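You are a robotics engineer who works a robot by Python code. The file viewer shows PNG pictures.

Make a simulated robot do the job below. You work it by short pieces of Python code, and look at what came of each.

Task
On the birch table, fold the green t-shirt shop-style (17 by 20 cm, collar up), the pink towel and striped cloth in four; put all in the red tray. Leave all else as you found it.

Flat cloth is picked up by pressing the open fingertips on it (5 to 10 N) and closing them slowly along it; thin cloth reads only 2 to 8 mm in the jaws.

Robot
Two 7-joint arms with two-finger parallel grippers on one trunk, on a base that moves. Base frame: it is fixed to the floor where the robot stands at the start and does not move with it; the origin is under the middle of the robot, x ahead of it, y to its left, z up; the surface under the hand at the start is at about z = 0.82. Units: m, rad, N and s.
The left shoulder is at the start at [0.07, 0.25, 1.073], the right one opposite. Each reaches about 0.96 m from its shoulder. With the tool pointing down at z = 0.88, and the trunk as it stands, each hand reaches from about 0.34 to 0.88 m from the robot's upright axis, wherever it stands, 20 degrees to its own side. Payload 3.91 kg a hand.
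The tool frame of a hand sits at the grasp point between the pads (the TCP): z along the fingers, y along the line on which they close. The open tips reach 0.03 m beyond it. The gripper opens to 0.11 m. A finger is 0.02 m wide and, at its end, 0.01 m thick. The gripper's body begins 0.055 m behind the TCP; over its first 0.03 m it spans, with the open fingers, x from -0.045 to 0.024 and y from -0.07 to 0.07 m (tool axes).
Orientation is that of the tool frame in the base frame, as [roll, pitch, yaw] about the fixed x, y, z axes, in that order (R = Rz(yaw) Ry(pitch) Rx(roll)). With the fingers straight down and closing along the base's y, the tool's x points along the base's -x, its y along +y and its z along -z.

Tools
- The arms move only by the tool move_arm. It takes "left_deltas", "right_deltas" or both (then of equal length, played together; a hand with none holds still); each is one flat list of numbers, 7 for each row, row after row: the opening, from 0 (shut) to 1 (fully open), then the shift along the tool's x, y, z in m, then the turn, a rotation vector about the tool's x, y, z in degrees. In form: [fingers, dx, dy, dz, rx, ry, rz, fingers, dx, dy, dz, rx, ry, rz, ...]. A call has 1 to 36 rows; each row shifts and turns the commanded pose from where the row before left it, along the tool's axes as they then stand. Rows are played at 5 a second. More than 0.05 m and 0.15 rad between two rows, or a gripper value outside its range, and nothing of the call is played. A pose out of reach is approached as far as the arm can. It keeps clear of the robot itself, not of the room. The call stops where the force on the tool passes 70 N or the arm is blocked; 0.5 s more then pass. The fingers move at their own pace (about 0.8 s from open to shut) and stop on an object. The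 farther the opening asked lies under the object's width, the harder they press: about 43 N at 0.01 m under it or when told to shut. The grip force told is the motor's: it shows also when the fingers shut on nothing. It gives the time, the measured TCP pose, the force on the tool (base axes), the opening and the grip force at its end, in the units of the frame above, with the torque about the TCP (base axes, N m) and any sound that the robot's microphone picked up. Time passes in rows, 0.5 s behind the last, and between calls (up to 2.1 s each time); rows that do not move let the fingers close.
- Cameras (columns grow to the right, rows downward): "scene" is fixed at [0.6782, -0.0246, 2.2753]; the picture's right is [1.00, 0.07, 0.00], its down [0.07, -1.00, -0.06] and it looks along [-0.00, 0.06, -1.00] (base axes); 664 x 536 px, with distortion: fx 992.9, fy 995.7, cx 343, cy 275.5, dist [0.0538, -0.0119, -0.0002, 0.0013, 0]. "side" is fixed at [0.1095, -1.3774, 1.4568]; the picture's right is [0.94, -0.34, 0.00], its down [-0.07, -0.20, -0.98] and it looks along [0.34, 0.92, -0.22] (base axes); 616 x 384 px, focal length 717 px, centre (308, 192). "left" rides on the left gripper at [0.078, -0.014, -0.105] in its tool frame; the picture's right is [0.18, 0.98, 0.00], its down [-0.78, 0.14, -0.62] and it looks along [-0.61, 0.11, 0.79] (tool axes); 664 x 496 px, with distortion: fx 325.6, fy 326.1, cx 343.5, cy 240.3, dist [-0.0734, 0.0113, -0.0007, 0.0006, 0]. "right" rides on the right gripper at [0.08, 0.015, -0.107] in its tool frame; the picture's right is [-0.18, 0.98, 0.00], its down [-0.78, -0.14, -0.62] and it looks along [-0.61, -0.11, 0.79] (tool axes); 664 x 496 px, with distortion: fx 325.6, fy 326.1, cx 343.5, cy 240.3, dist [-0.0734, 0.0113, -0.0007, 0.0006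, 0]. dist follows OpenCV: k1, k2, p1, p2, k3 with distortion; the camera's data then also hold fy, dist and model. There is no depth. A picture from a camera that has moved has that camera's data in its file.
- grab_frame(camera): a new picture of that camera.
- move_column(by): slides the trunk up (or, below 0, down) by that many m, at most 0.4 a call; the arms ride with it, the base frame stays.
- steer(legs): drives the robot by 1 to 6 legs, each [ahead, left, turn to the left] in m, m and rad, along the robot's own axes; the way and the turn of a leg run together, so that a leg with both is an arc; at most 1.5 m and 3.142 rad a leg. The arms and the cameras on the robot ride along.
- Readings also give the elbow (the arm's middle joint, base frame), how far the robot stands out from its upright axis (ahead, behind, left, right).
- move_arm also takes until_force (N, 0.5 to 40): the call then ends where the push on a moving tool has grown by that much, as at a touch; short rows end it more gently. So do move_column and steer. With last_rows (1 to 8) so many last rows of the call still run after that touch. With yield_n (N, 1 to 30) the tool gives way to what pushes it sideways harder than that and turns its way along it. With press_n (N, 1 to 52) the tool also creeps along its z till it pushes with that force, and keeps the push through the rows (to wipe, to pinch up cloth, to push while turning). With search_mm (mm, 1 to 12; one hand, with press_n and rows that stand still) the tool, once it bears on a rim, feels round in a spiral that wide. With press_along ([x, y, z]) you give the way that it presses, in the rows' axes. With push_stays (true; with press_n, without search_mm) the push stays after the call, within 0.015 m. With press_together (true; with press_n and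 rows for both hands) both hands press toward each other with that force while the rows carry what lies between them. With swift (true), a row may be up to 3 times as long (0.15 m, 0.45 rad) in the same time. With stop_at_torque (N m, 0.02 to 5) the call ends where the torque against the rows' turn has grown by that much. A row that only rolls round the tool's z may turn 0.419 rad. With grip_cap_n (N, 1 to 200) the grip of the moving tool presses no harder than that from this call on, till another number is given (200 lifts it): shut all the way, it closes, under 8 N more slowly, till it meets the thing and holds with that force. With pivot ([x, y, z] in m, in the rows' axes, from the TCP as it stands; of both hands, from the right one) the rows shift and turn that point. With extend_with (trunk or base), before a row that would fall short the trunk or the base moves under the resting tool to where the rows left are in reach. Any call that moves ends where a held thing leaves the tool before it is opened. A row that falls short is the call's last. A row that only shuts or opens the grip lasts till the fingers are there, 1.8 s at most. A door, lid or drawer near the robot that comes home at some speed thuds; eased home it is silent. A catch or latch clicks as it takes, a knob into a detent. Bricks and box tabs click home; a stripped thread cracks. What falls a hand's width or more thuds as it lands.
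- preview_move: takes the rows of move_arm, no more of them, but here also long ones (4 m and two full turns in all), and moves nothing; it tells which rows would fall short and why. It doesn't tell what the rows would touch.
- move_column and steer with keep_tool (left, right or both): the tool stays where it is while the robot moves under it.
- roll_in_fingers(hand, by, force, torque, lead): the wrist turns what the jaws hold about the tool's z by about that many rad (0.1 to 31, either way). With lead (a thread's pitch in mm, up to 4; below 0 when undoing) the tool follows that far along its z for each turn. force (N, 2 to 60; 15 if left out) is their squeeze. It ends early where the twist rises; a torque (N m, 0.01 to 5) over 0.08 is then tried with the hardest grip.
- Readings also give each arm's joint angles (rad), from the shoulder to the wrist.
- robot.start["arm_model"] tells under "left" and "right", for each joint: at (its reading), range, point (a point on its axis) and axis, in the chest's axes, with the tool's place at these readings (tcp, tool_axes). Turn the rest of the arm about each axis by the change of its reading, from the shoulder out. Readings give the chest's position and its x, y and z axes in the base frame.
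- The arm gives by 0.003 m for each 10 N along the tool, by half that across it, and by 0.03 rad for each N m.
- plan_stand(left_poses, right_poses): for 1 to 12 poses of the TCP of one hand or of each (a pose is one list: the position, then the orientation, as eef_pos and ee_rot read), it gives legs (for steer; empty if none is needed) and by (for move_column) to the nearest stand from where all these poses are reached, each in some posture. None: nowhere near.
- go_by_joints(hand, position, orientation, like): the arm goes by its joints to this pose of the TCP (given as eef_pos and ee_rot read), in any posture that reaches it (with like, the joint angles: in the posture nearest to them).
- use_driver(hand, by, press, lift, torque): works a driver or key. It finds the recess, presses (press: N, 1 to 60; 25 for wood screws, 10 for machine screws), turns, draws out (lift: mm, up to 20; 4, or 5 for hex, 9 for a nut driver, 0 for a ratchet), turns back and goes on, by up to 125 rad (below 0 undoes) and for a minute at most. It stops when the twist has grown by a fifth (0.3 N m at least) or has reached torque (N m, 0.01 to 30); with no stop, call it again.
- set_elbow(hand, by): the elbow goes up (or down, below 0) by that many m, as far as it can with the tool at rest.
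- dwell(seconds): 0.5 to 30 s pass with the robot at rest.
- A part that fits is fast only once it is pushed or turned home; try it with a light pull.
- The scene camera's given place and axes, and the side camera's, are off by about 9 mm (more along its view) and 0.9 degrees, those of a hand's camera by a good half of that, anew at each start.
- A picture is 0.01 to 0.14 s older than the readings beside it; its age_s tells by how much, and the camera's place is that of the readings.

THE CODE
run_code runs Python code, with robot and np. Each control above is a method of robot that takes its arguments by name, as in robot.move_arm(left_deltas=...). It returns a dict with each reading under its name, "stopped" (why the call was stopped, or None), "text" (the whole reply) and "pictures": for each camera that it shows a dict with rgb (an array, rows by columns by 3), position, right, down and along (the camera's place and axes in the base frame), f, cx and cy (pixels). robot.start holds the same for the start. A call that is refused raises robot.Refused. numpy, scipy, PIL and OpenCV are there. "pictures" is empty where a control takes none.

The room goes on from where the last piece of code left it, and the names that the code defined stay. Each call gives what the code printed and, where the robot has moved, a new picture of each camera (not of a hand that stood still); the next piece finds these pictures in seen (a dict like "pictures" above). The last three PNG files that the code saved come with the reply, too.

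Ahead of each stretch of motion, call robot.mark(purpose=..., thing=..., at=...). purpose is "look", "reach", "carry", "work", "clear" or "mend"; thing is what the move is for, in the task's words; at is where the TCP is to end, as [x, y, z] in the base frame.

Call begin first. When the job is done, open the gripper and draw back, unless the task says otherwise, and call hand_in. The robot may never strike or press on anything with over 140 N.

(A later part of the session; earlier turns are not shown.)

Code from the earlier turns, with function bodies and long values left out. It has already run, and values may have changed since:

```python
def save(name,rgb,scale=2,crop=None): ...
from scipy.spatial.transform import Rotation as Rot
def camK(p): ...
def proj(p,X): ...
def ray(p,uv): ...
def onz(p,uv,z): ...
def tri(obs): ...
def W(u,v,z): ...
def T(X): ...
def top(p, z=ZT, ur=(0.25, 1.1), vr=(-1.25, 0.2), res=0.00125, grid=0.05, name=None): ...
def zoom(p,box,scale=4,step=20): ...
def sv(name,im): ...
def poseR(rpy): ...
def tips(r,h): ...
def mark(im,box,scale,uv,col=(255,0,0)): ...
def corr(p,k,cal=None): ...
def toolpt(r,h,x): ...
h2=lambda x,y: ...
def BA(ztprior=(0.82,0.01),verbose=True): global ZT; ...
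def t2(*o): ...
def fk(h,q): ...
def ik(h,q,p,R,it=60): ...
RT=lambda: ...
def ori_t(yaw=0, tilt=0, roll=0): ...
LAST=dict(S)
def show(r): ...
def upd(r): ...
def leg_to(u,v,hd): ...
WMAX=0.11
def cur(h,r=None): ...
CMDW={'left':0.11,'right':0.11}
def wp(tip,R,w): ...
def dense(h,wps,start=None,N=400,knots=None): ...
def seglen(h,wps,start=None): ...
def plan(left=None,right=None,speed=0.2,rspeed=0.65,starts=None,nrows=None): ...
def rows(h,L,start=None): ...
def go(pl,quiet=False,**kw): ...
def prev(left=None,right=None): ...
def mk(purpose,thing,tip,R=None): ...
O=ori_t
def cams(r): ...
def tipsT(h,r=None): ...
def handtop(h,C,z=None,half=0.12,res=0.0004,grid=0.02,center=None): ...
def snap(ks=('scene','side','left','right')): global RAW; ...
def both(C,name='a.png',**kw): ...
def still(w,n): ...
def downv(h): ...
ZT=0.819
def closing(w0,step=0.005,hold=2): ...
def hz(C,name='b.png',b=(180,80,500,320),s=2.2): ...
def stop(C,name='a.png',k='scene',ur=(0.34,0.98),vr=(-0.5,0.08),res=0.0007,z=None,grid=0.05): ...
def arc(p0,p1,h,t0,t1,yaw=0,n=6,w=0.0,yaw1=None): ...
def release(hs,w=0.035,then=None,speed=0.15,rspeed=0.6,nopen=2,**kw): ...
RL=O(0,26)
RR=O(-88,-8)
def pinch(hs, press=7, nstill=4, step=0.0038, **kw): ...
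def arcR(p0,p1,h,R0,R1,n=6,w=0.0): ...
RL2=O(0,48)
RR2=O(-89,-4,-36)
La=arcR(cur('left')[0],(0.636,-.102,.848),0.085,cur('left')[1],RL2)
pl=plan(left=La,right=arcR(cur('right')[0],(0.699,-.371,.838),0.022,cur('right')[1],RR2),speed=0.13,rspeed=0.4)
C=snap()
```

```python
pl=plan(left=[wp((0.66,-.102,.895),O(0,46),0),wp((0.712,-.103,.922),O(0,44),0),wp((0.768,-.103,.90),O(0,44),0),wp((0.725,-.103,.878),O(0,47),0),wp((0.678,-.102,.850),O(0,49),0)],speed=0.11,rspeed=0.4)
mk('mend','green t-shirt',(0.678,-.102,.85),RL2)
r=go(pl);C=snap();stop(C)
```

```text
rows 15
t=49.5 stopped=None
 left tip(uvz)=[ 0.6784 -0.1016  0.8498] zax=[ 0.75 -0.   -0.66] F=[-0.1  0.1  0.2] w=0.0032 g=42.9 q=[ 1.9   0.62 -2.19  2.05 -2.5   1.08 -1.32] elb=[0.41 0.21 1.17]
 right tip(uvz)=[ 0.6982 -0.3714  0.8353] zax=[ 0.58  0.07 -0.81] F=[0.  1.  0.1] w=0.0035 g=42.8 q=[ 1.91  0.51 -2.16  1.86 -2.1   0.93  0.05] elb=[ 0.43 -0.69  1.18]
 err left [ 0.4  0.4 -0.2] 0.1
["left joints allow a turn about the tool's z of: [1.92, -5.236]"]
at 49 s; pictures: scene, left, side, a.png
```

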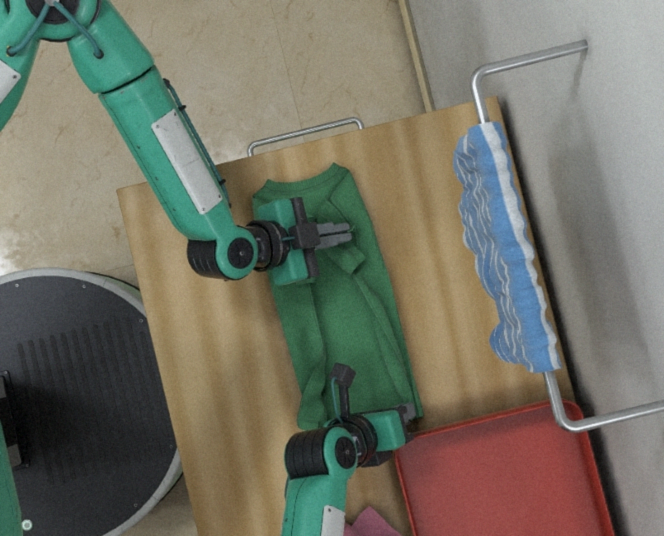

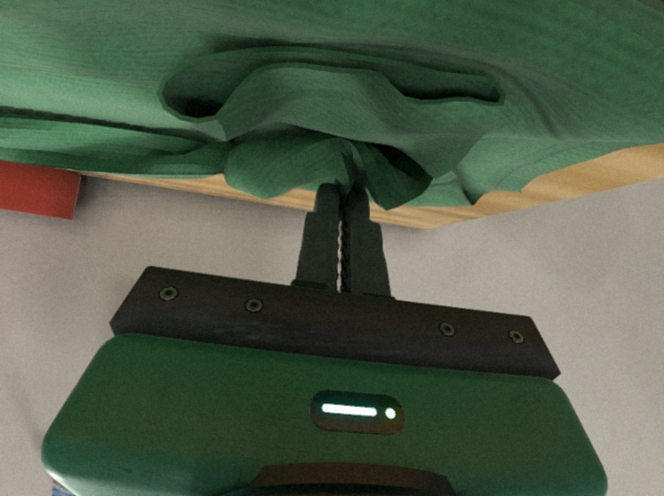

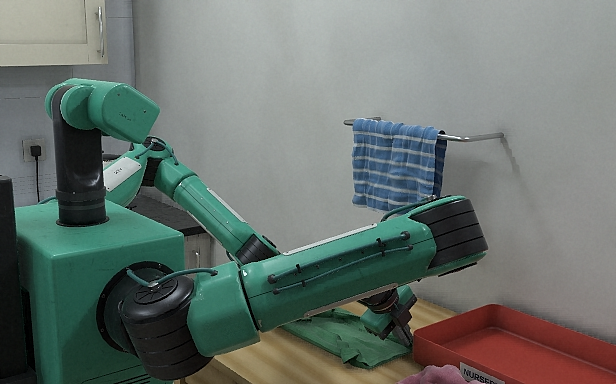

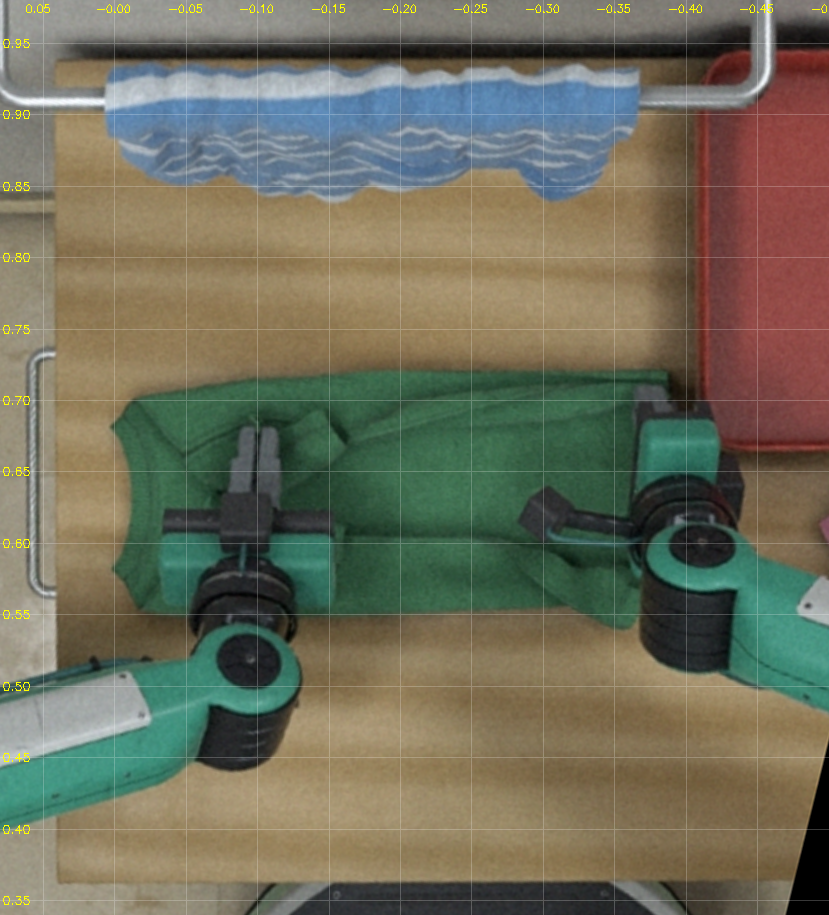

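```python
pL,RLc=cur('left');pR,RRc=cur('right')
pl=plan(left=[wp((0.655,-.102,.865),O(0,44),.034),wp((0.64,-.08,.92),O(0,20),.034)],right=[wp((0.665,-.370,.845),O(-89,-4,-32),.024),wp((0.60,-.365,.89),O(-89,0,-5),.03)],speed=0.12,rspeed=0.6)
pl['left']=[(pL+[-0.002,0,0],RLc,.034),(pL+[-0.004,0,0],RLc,.034)]+[(a,b,.034) for a,b,c in pl['left']]
pl['right']=[(pR+[-0.002,0,0.001],RRc,.022),(pR+[-0.007,0,0.002],RRc,.022)]+[(a,b,max(c,.022)) for a,b,c in pl['right']]
for h,off in(('left',[-0.004,0,0]),('right',[-0.007,0,0.002])):
    n=len(pl[h])-2
    pl[h]=pl[h][:2]+[(a+np.array(off)*max(0,1-(i+1)/4),b,c) for i,(a,b,c) in enumerate(pl[h][2:])]
mk('clear','green t-shirt',(0.64,-.08,.92),O(0,20))
r=go(pl);C=snap();stop(C)
```

```text
rows 10
t=51.9 stopped=None
 left tip(uvz)=[ 0.6393 -0.0809  0.9198] zax=[ 0.34  0.   -0.94] F=[ 0.1  0.1 -0.1] w=0.0342 g=0.1 q=[ 2.11  0.66 -2.11  1.92 -1.57  1.12 -1.93] elb=[0.37 0.22 1.23]
 right tip(uvz)=[ 0.5994 -0.3644  0.8908] zax=[ 0.08  0.   -1.  ] F=[ 0.1  0.1 -0.2] w=0.0294 g=0.1 q=[ 2.01  0.5  -2.03  1.81 -1.32  1.23 -0.38] elb=[ 0.42 -0.69  1.22]
 err left [-0.7 -0.9 -0.2] 0.2
 err right [-0.6  0.6  0.8] 0.5
["left joints allow a turn about the tool's z of: [1.047, -4.887]", "right joints allow a turn about the tool's z of: [3.665, -2.618]"]
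at 52 s; pictures: scene, right, left, side, a.png
```

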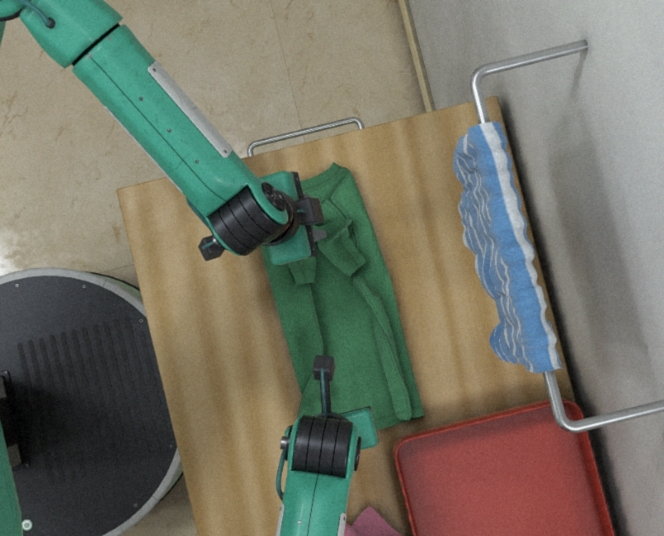

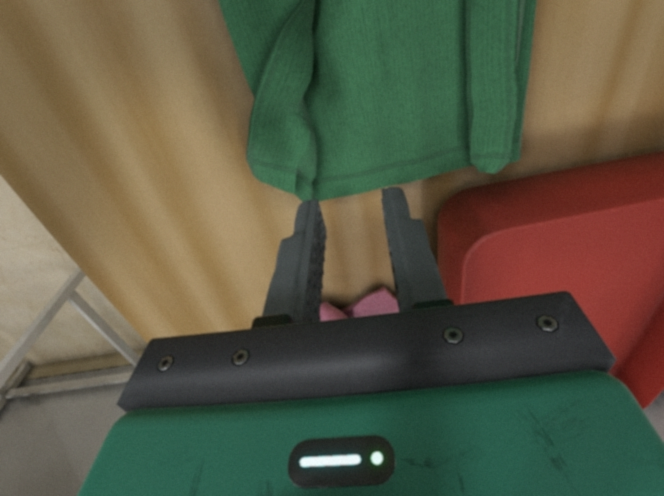

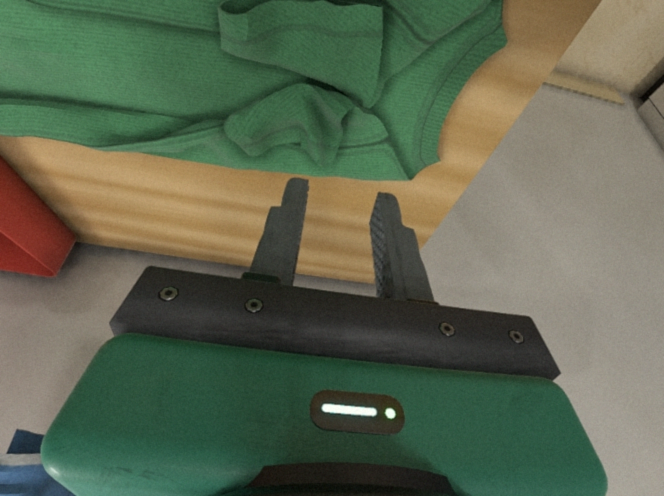

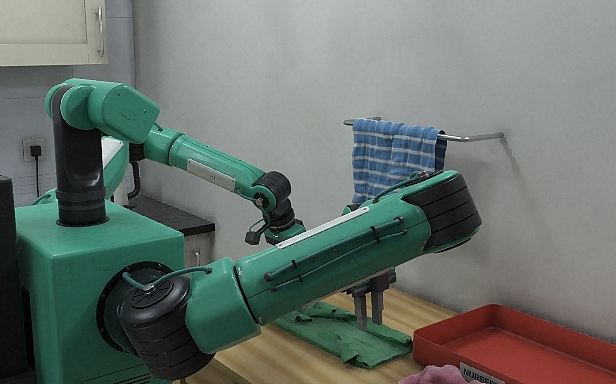

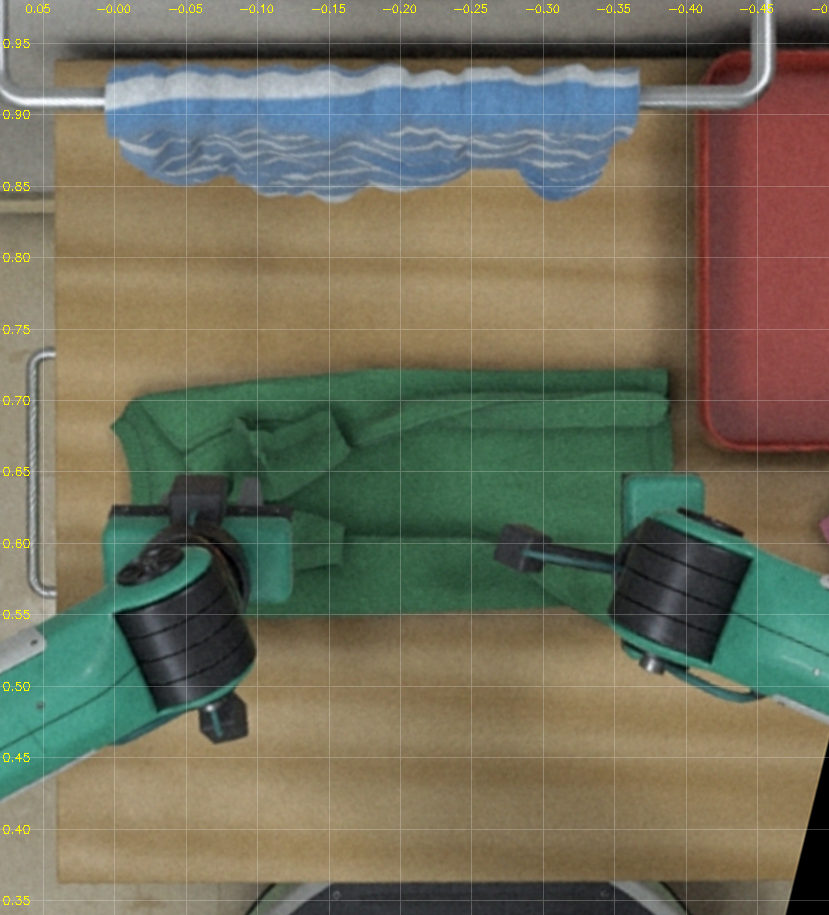

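```python
i1=top(C['right'],ZT+0.008,(0.50,0.76),(-0.44,-0.18),0.0004,0.02)
i2=top(C['left'],ZT+0.008,(0.50,0.76),(-0.21,0.05),0.0004,0.02)
sv('a.png',np.hstack([i2[:640,:640],i1[:640,:640]]))
sv('b.png',zoom(C['side'],(260,280,440,384),7))
```

```text
at 52 s; pictures: a.png, b.png
```

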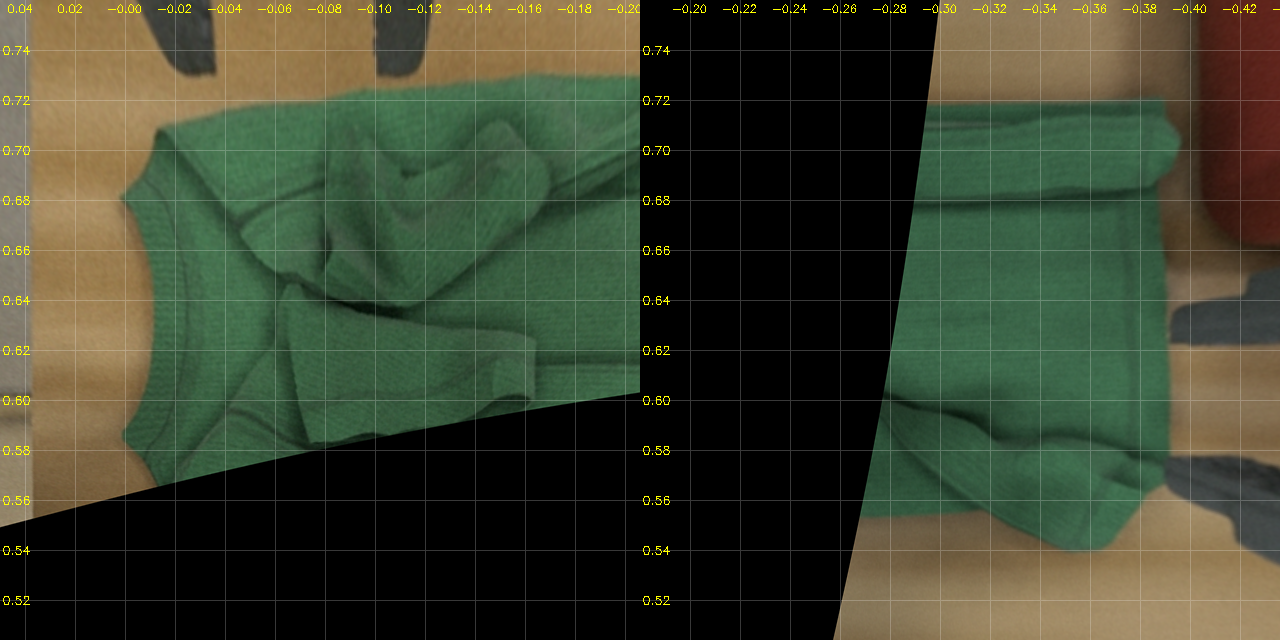

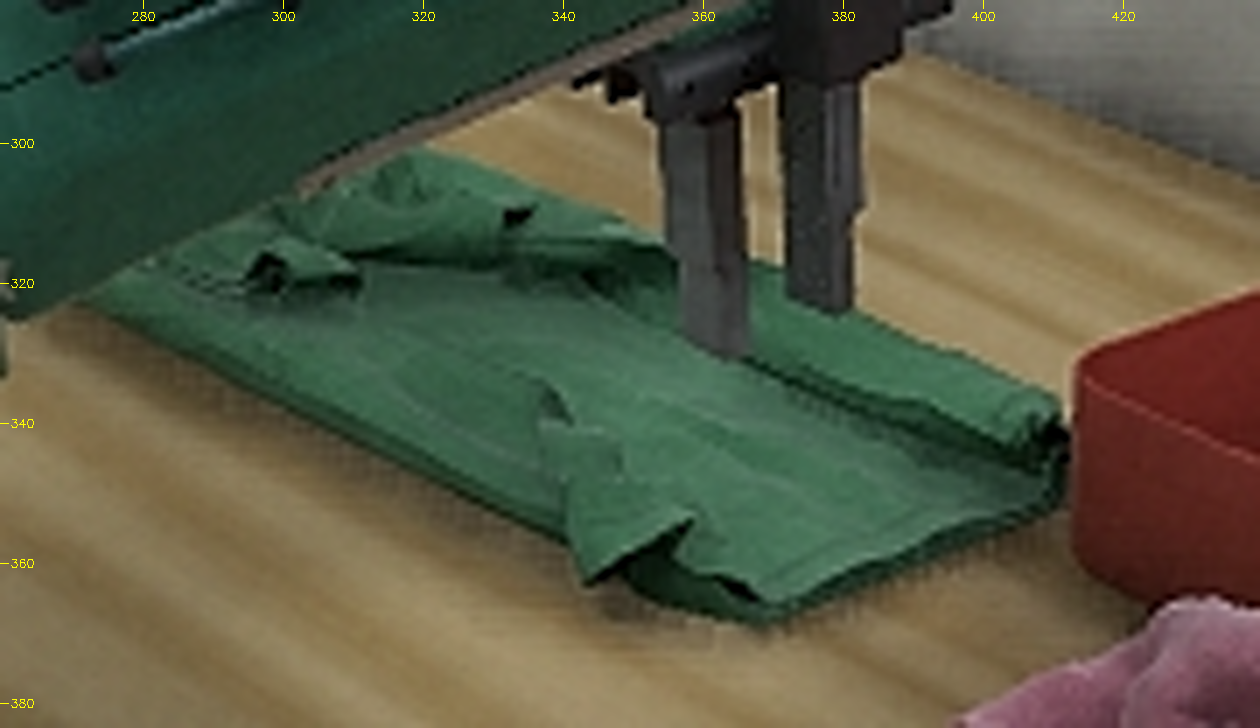

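```python
def t3(*o):
    X,e=tri([(C[k],uv) for k,uv in o]); return T(X),np.round(e,4)
sv('a.png',zoom(C['right'],(210,0,370,220),5))
print(t3(('right',[249,166]),('side',[343,362.5])))
print(t3(('right',[297,176]),('side',[358,354])))
print(t3(('right',[305,199]),('side',[368,367])))
print(t3(('right',[492,173]),('side',[410,337])))
```

```text
(array([ 0.5397, -0.3568,  0.827 ]), array([0.0001, 0.0001]))
(array([ 0.5705, -0.3652,  0.839 ]), array([0.0007, 0.0007]))
(array([ 0.5701, -0.393 ,  0.8217]), array([0.0023, 0.0023]))
(array([ 0.6939, -0.3855,  0.8473]), array([0.0022, 0.0022]))
at 52 s; pictures: a.png
```

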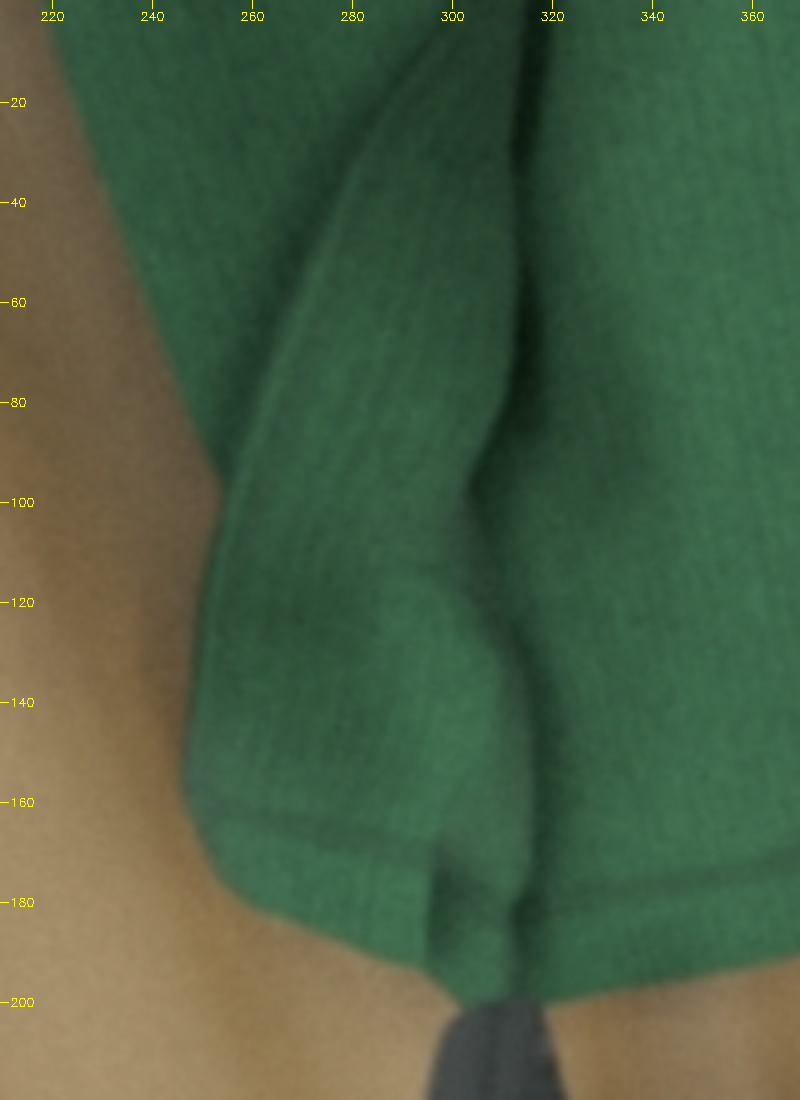

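```python
def padwp(edge,R,w,side):
    # waypoint that puts the pad edge of the finger on tool-y side 'side' at 'edge'
    return wp(np.array(edge,float)-side*R[:,1]*w/2,R,w)
Rb=O(-90,0,-45);w=0.05
print(Rb)
pl=plan(right=[padwp((0.53,-.354,.855),O(-90,0,-35),w,-1),padwp((0.523,-.354,.8245),Rb,w,-1)],speed=0.15,rspeed=0.6)
mk('mend','green t-shirt',pl['right'][-1][0],Rb)
r=go(pl);C=snap();sv('a.png',zoom(C['side'],(260,280,440,384),7))
```

```text
[[-0.      0.7071  0.7071]
 [ 1.      0.      0.    ]
 [ 0.      0.7071 -0.7071]]
rows 8
t=53.9 stopped=None
 left tip(uvz)=[ 0.639  -0.0812  0.9198] zax=[ 0.35  0.   -0.94] F=[ 0.1 -0.1  0.1] w=0.0342 g=0.0 q=[ 2.11  0.66 -2.11  1.92 -1.57  1.12 -1.93] elb=[0.37 0.22 1.23]
 right tip(uvz)=[ 0.5417 -0.354   0.8432] zax=[ 0.71  0.   -0.7 ] F=[0.6 0.1 6.1] w=0.0499 g=0.1 q=[ 1.99  0.4  -2.24  2.35 -2.42  1.32  0.62] elb=[ 0.44 -0.65  1.21]
 err right [1. 0. 1.] 0.6
["right joints allow a turn about the tool's z of: [3.316, -4.014]"]
at 54 s; pictures: scene, right, side, a.png
```

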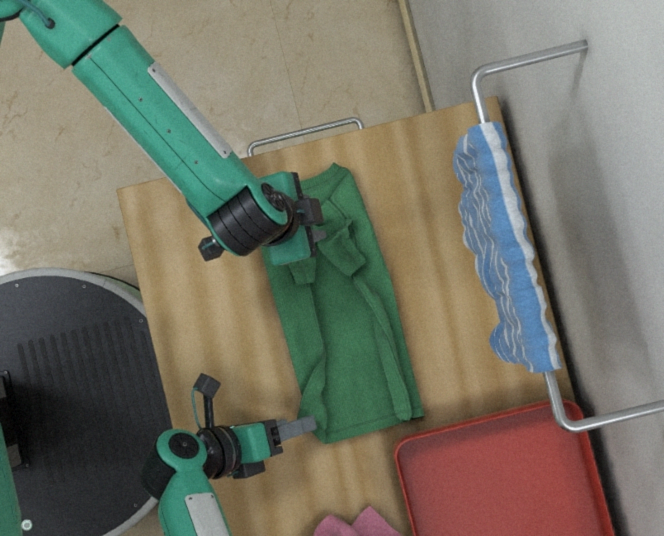

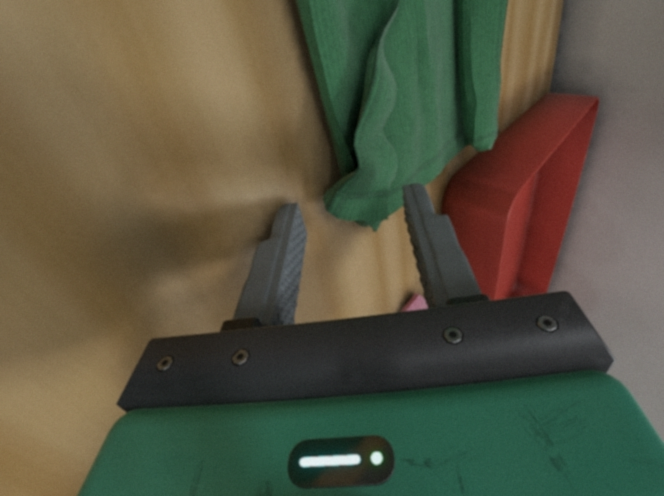

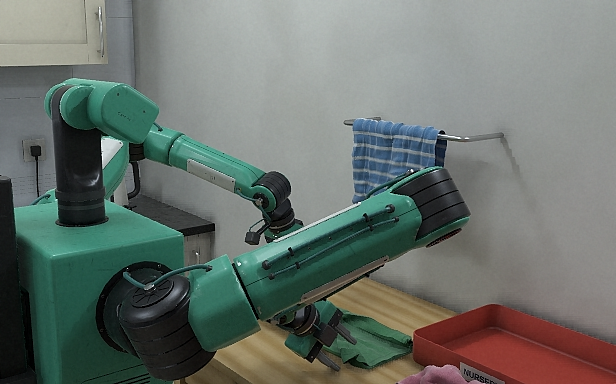

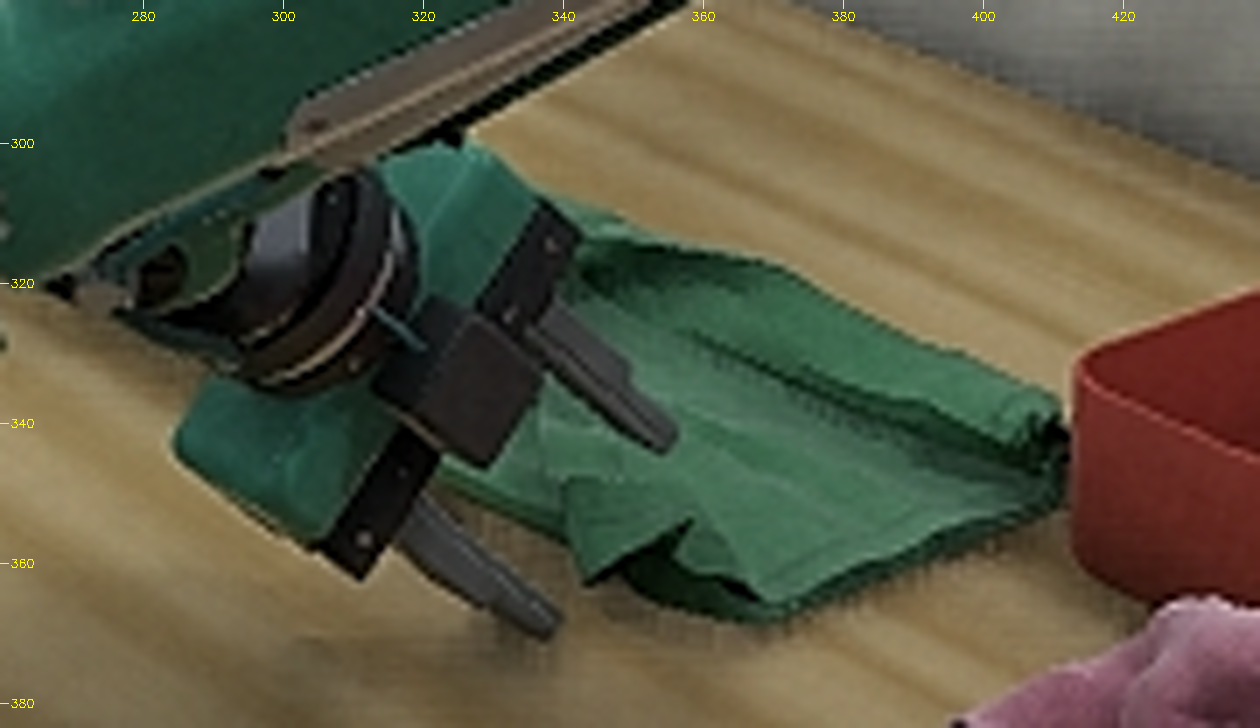

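```python
E=[(0.538,-.340,.8268),(0.551,-.339,.831),(0.562,-.341,.839),(0.60,-.348,.8415),(0.648,-.355,.841),(0.655,-.355,.875)]
pl=plan(right=[padwp(e,Rb,w,-1) for e in E],speed=0.06)
mk('mend','green t-shirt',pl['right'][-1][0],Rb)
r=go(pl);C=snap();sv('b.png',zoom(C['side'],(260,280,440,384),7));stop(C)
```

```text
rows 16
t=57.4 stopped=None
 left tip(uvz)=[ 0.6396 -0.0804  0.9197] zax=[ 0.35  0.   -0.94] F=[-0.1  0.1  0.1] w=0.0342 g=0.1 q=[ 2.11  0.66 -2.11  1.92 -1.57  1.12 -1.93] elb=[0.37 0.22 1.23]
 right tip(uvz)=[ 0.6728 -0.3554  0.8899] zax=[ 0.71 -0.01 -0.71] F=[-0.6  0.5  0. ] w=0.0506 g=0.1 q=[ 2.01  0.46 -2.16  2.   -2.23  1.1   0.24] elb=[ 0.43 -0.67  1.22]
 err right [ 0.1 -0.4 -2.7] 0.3
["right joints allow a turn about the tool's z of: [3.665, -3.491]"]
at 57 s; pictures: scene, right, side, b.png, a.png
```

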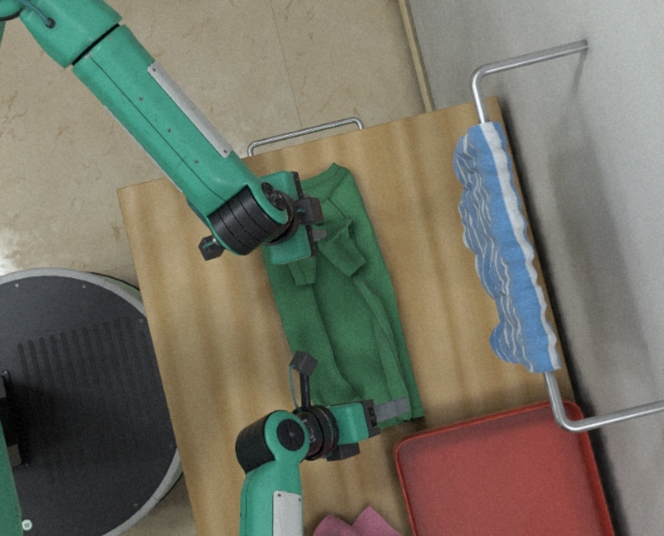

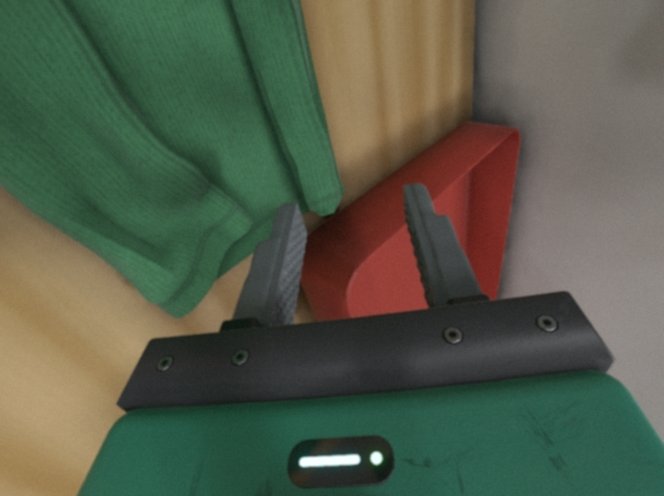

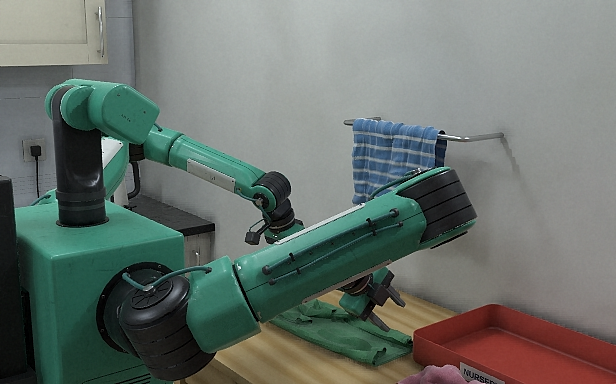

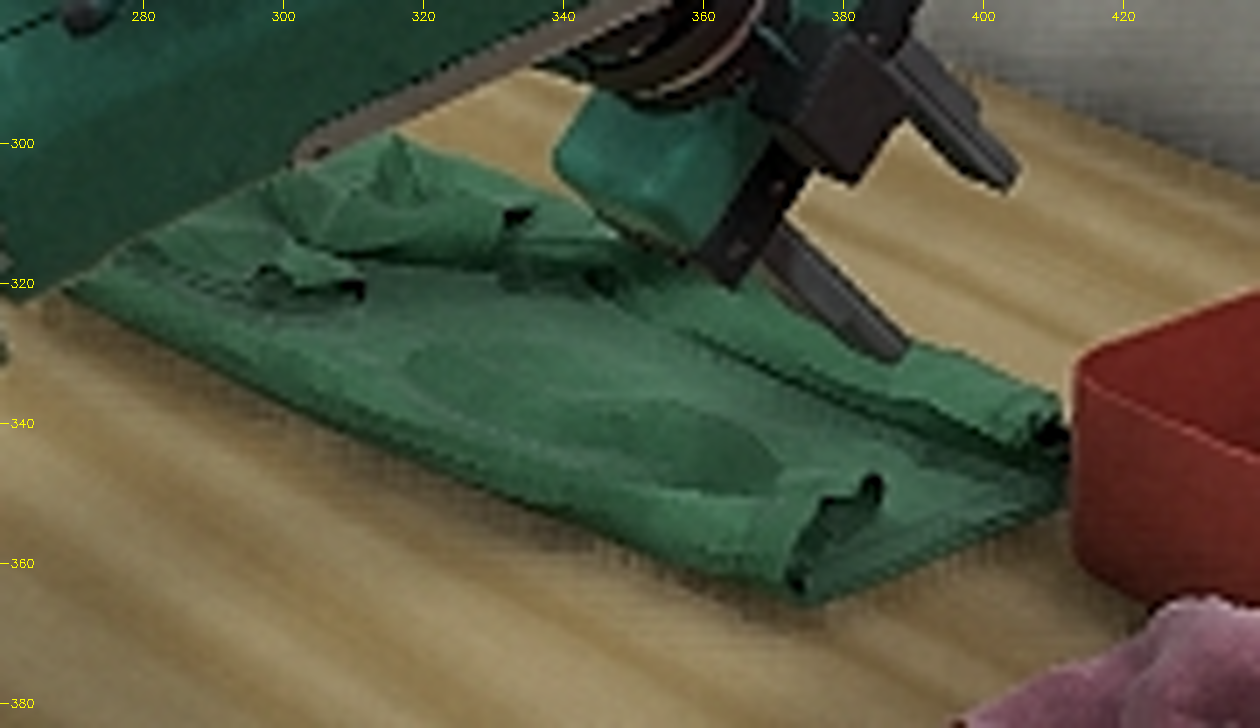

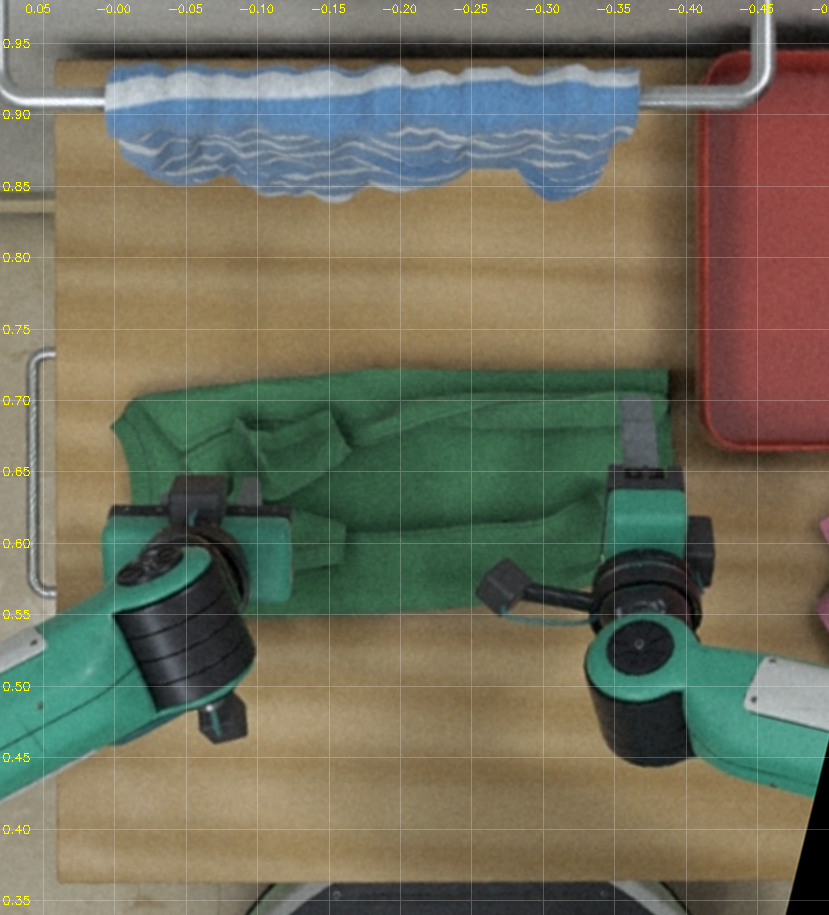

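```python
def Ow(yaw,tilt,lean_v=0,lean_u=0):
    # then lean about table axes: lean_v>0 -> fingers point to +v ; lean_u>0 -> fingers point to +u
    return Rot.from_euler('y',-lean_u,degrees=True).as_matrix()@Rot.from_euler('x',lean_v,degrees=True).as_matrix()@O(yaw,tilt)
print(Ow(0,0,30)[:,2],Ow(0,0,0,30)[:,2])
RLs=O(0,-6);RRs=O(0,28)
prev(left=[wp((0.694,-.02,.86),RLs,.028),wp((0.694,-.02,.825),RLs,.028),wp((0.70,-.19,.94),Ow(0,-6,15),0),wp((0.70,-.352,.86),Ow(0,-6,30),0),wp((0.70,-.2,.86),Ow(0,-6,0),0)],
     right=[wp((0.578,-.02,.86),RRs,.028),wp((0.578,-.02,.825),RRs,.028),wp((0.58,-.19,.94),Ow(0,28,15),0),wp((0.58,-.352,.86),Ow(0,28,30),0),wp((0.58,-.2,.86),Ow(0,28,0),0)]);
```

```text
[ 0.     0.5   -0.866] [ 0.5    0.    -0.866]
left hand would fall short: row 4 (row 4: joint 2 at its end (1 is at the shoulder); short by 0.022 m and 0.035 rad; another posture of the arm reaches the last pose; with extend_with the robot looks for a place from which the rows are in reach)
at 57 s; pictures: scene, side
```

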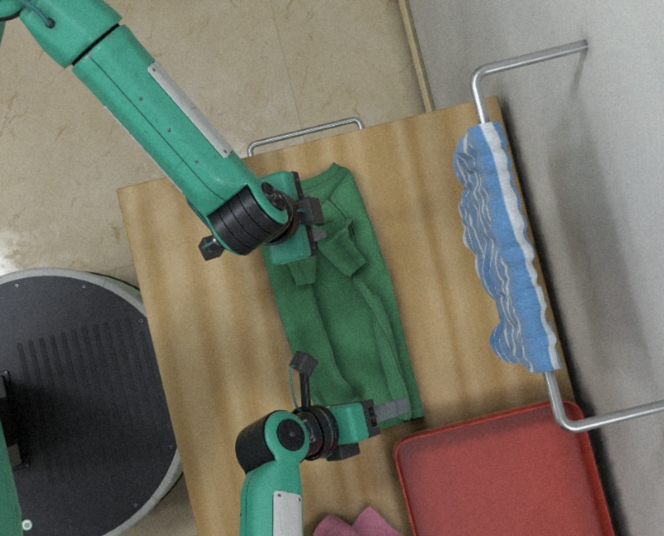

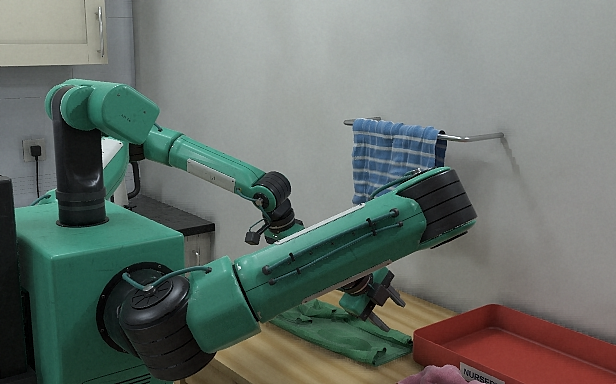

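```python
RLs=O(0,0);RRs=O(0,32)
for ln in (22,16):
  prev(left=[wp((0.694,-.02,.86),RLs,.028),wp((0.694,-.02,.825),RLs,.028),wp((0.70,-.19,.94),Ow(0,0,12),0),wp((0.70,-.352,.86),Ow(0,0,ln),0),wp((0.70,-.2,.86),Ow(0,0,0),0)],
     right=[wp((0.578,-.02,.86),RRs,.028),wp((0.578,-.02,.825),RRs,.028),wp((0.58,-.19,.94),Ow(0,32,12),0),wp((0.58,-.352,.86),Ow(0,32,ln),0),wp((0.58,-.2,.86),Ow(0,32,0),0)]);
```

```text
every row is in reach
every row is in reach
at 57 s; pictures: scene, side
```

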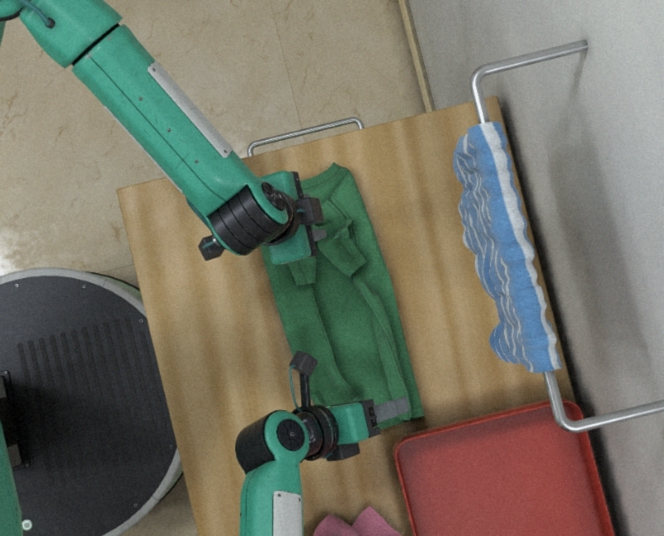

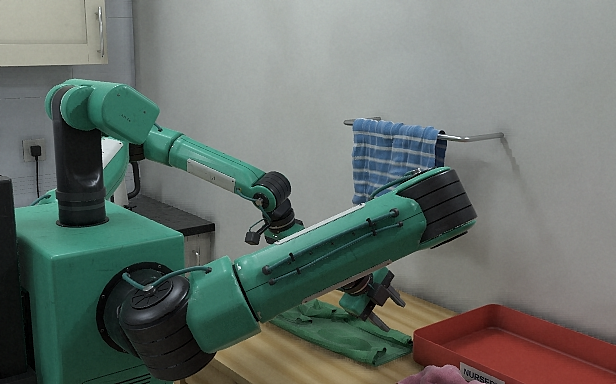

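```python
pl=plan(left=[wp((0.688,-.03,.885),O(0,3),.028),wp((0.691,-.021,.856),RLs,.028)],right=[wp((0.58,-.11,.895),O(-10,30,-4),.028),wp((0.581,-.022,.856),RRs,.028)],speed=0.2,rspeed=0.7)
mk('reach','green t-shirt',(0.691,-.021,.856),RLs)
r=go(pl);C=snap();both(C,half=0.12,center=(0.635,-0.04))
```

```text
rows 15
t=61.4 stopped=None
 left tip(uvz)=[ 0.691  -0.0206  0.8555] zax=[ 0.    0.01 -1.  ] F=[0.1 0.1 0.2] w=0.0282 g=0.0 q=[ 1.91  0.61 -2.09  1.48 -1.26  1.29 -2.39] elb=[0.41 0.2  1.18]
 right tip(uvz)=[ 0.5807 -0.0224  0.8571] zax=[ 0.53 -0.   -0.85] F=[-0.4  0.6 -0.2] w=0.0285 g=0.0 q=[ 1.92 -0.33 -1.98  1.42 -1.72  1.21 -1.32] elb=[ 0.44 -0.36  1.2 ]
 err left [-0.   0.4 -0.5] 0.5
 err right [-0.3 -0.4  1.1] 0.3
["left joints allow a turn about the tool's z of: [0.524, -5.585]", "right joints allow a turn about the tool's z of: [4.887, -1.571]"]
at 61 s; pictures: scene, right, left, side, a.png
```

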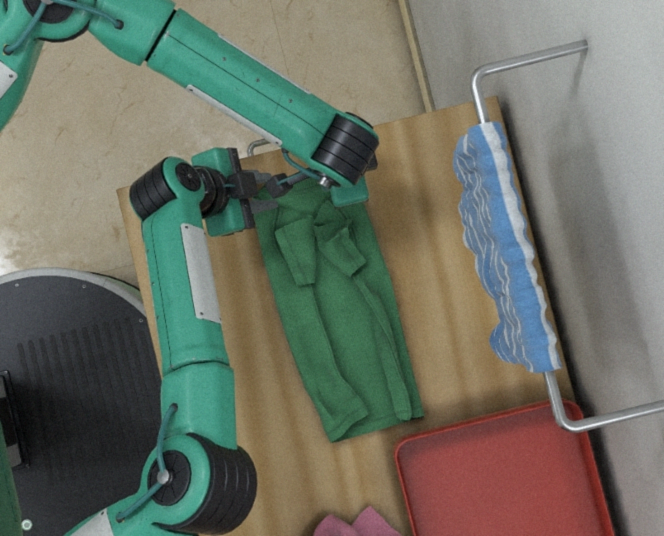

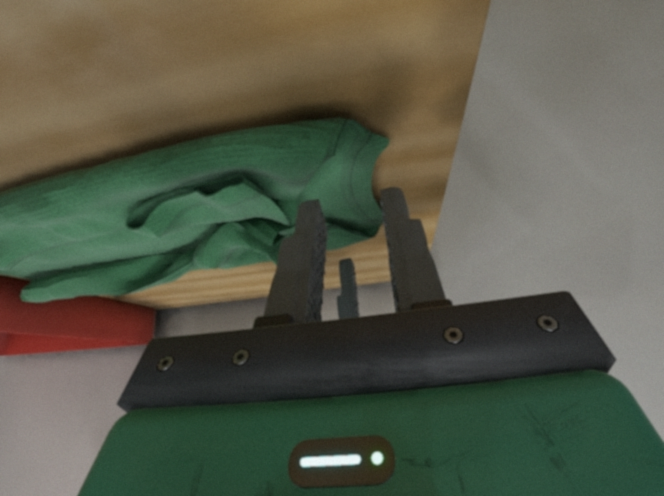

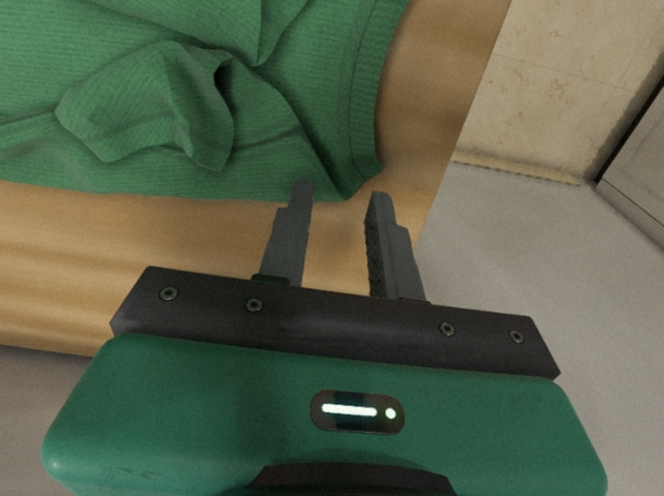

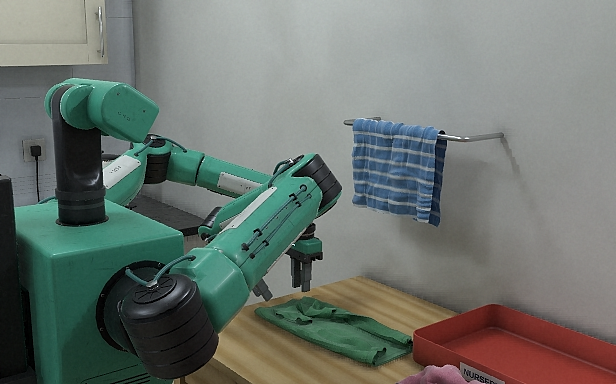

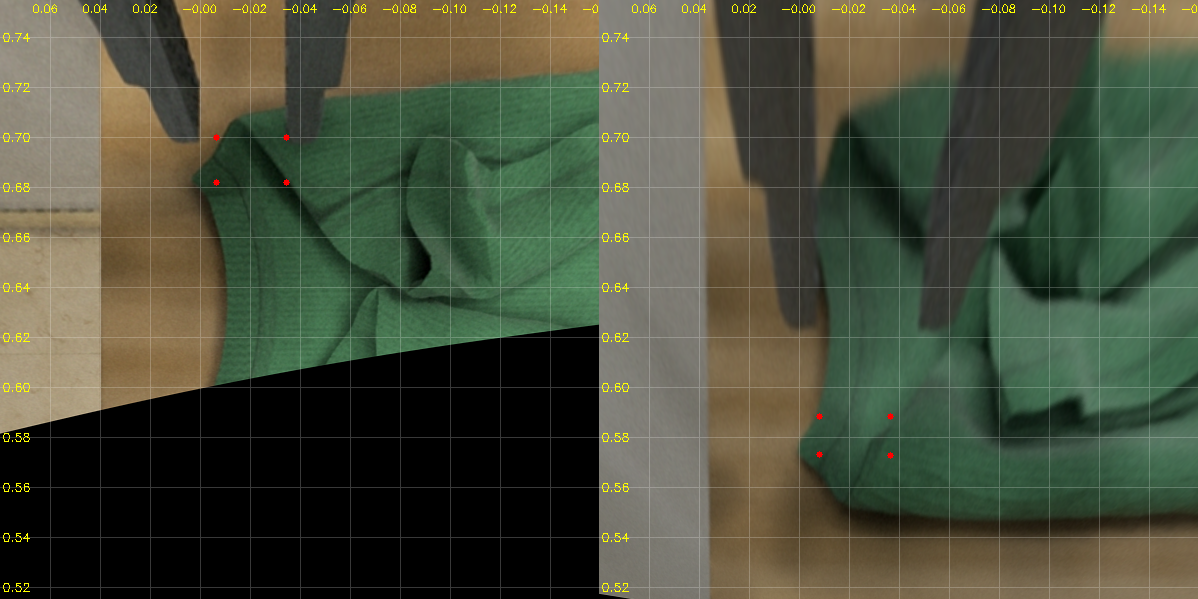

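```python
mk('reach','green t-shirt',(0.691,-.021,.828),RLs)
go(plan(left=[wp((0.691,-.0205,.829),Ow(0,0,-3),.028)],right=[wp((0.580,-.022,.8295),Ow(0,32,-3),.028)],speed=0.1),quiet=True);show(LAST)
mk('work','green t-shirt',(0.691,-.033,.824),RLs)
r=pinch({'left':-1,'right':-1})
C=snap();stop(C);hz(C)
```

```text
t=62.5 stopped=None
 left tip(uvz)=[ 0.6906 -0.02    0.8298] zax=[-0.   -0.06 -1.  ] F=[ 0.4 -0.2  0.5] w=0.0282 g=0.0 q=[ 1.86  0.64 -2.08  1.48 -1.25  1.23 -2.42] elb=[0.41 0.21 1.16]
 right tip(uvz)=[ 0.5805 -0.0219  0.8295] zax=[ 0.53 -0.04 -0.85] F=[-0.3  0.5  0.5] w=0.0285 g=0.0 q=[ 1.82 -0.34 -1.96  1.38 -1.81  1.29 -1.35] elb=[ 0.45 -0.36  1.16]
t=65.2 stopped=None
 left tip(uvz)=[ 0.6909 -0.0328  0.8253] zax=[ 0.   -0.06 -1.  ] F=[-0.6  2.1  7. ] w=0.0029 g=6.7 q=[ 1.85  0.62 -2.07  1.48 -1.26  1.22 -2.4 ] elb=[0.42 0.21 1.16]
 right tip(uvz)=[ 0.5849 -0.0335  0.8252] zax=[ 0.53 -0.04 -0.85] F=[-0.5  2.   7.3] w=0.0048 g=3.7 q=[ 1.82 -0.31 -1.97  1.41 -1.82  1.27 -1.34] elb=[ 0.46 -0.37  1.16]
at 65 s; pictures: scene, right, left, side, a.png, b.png
```

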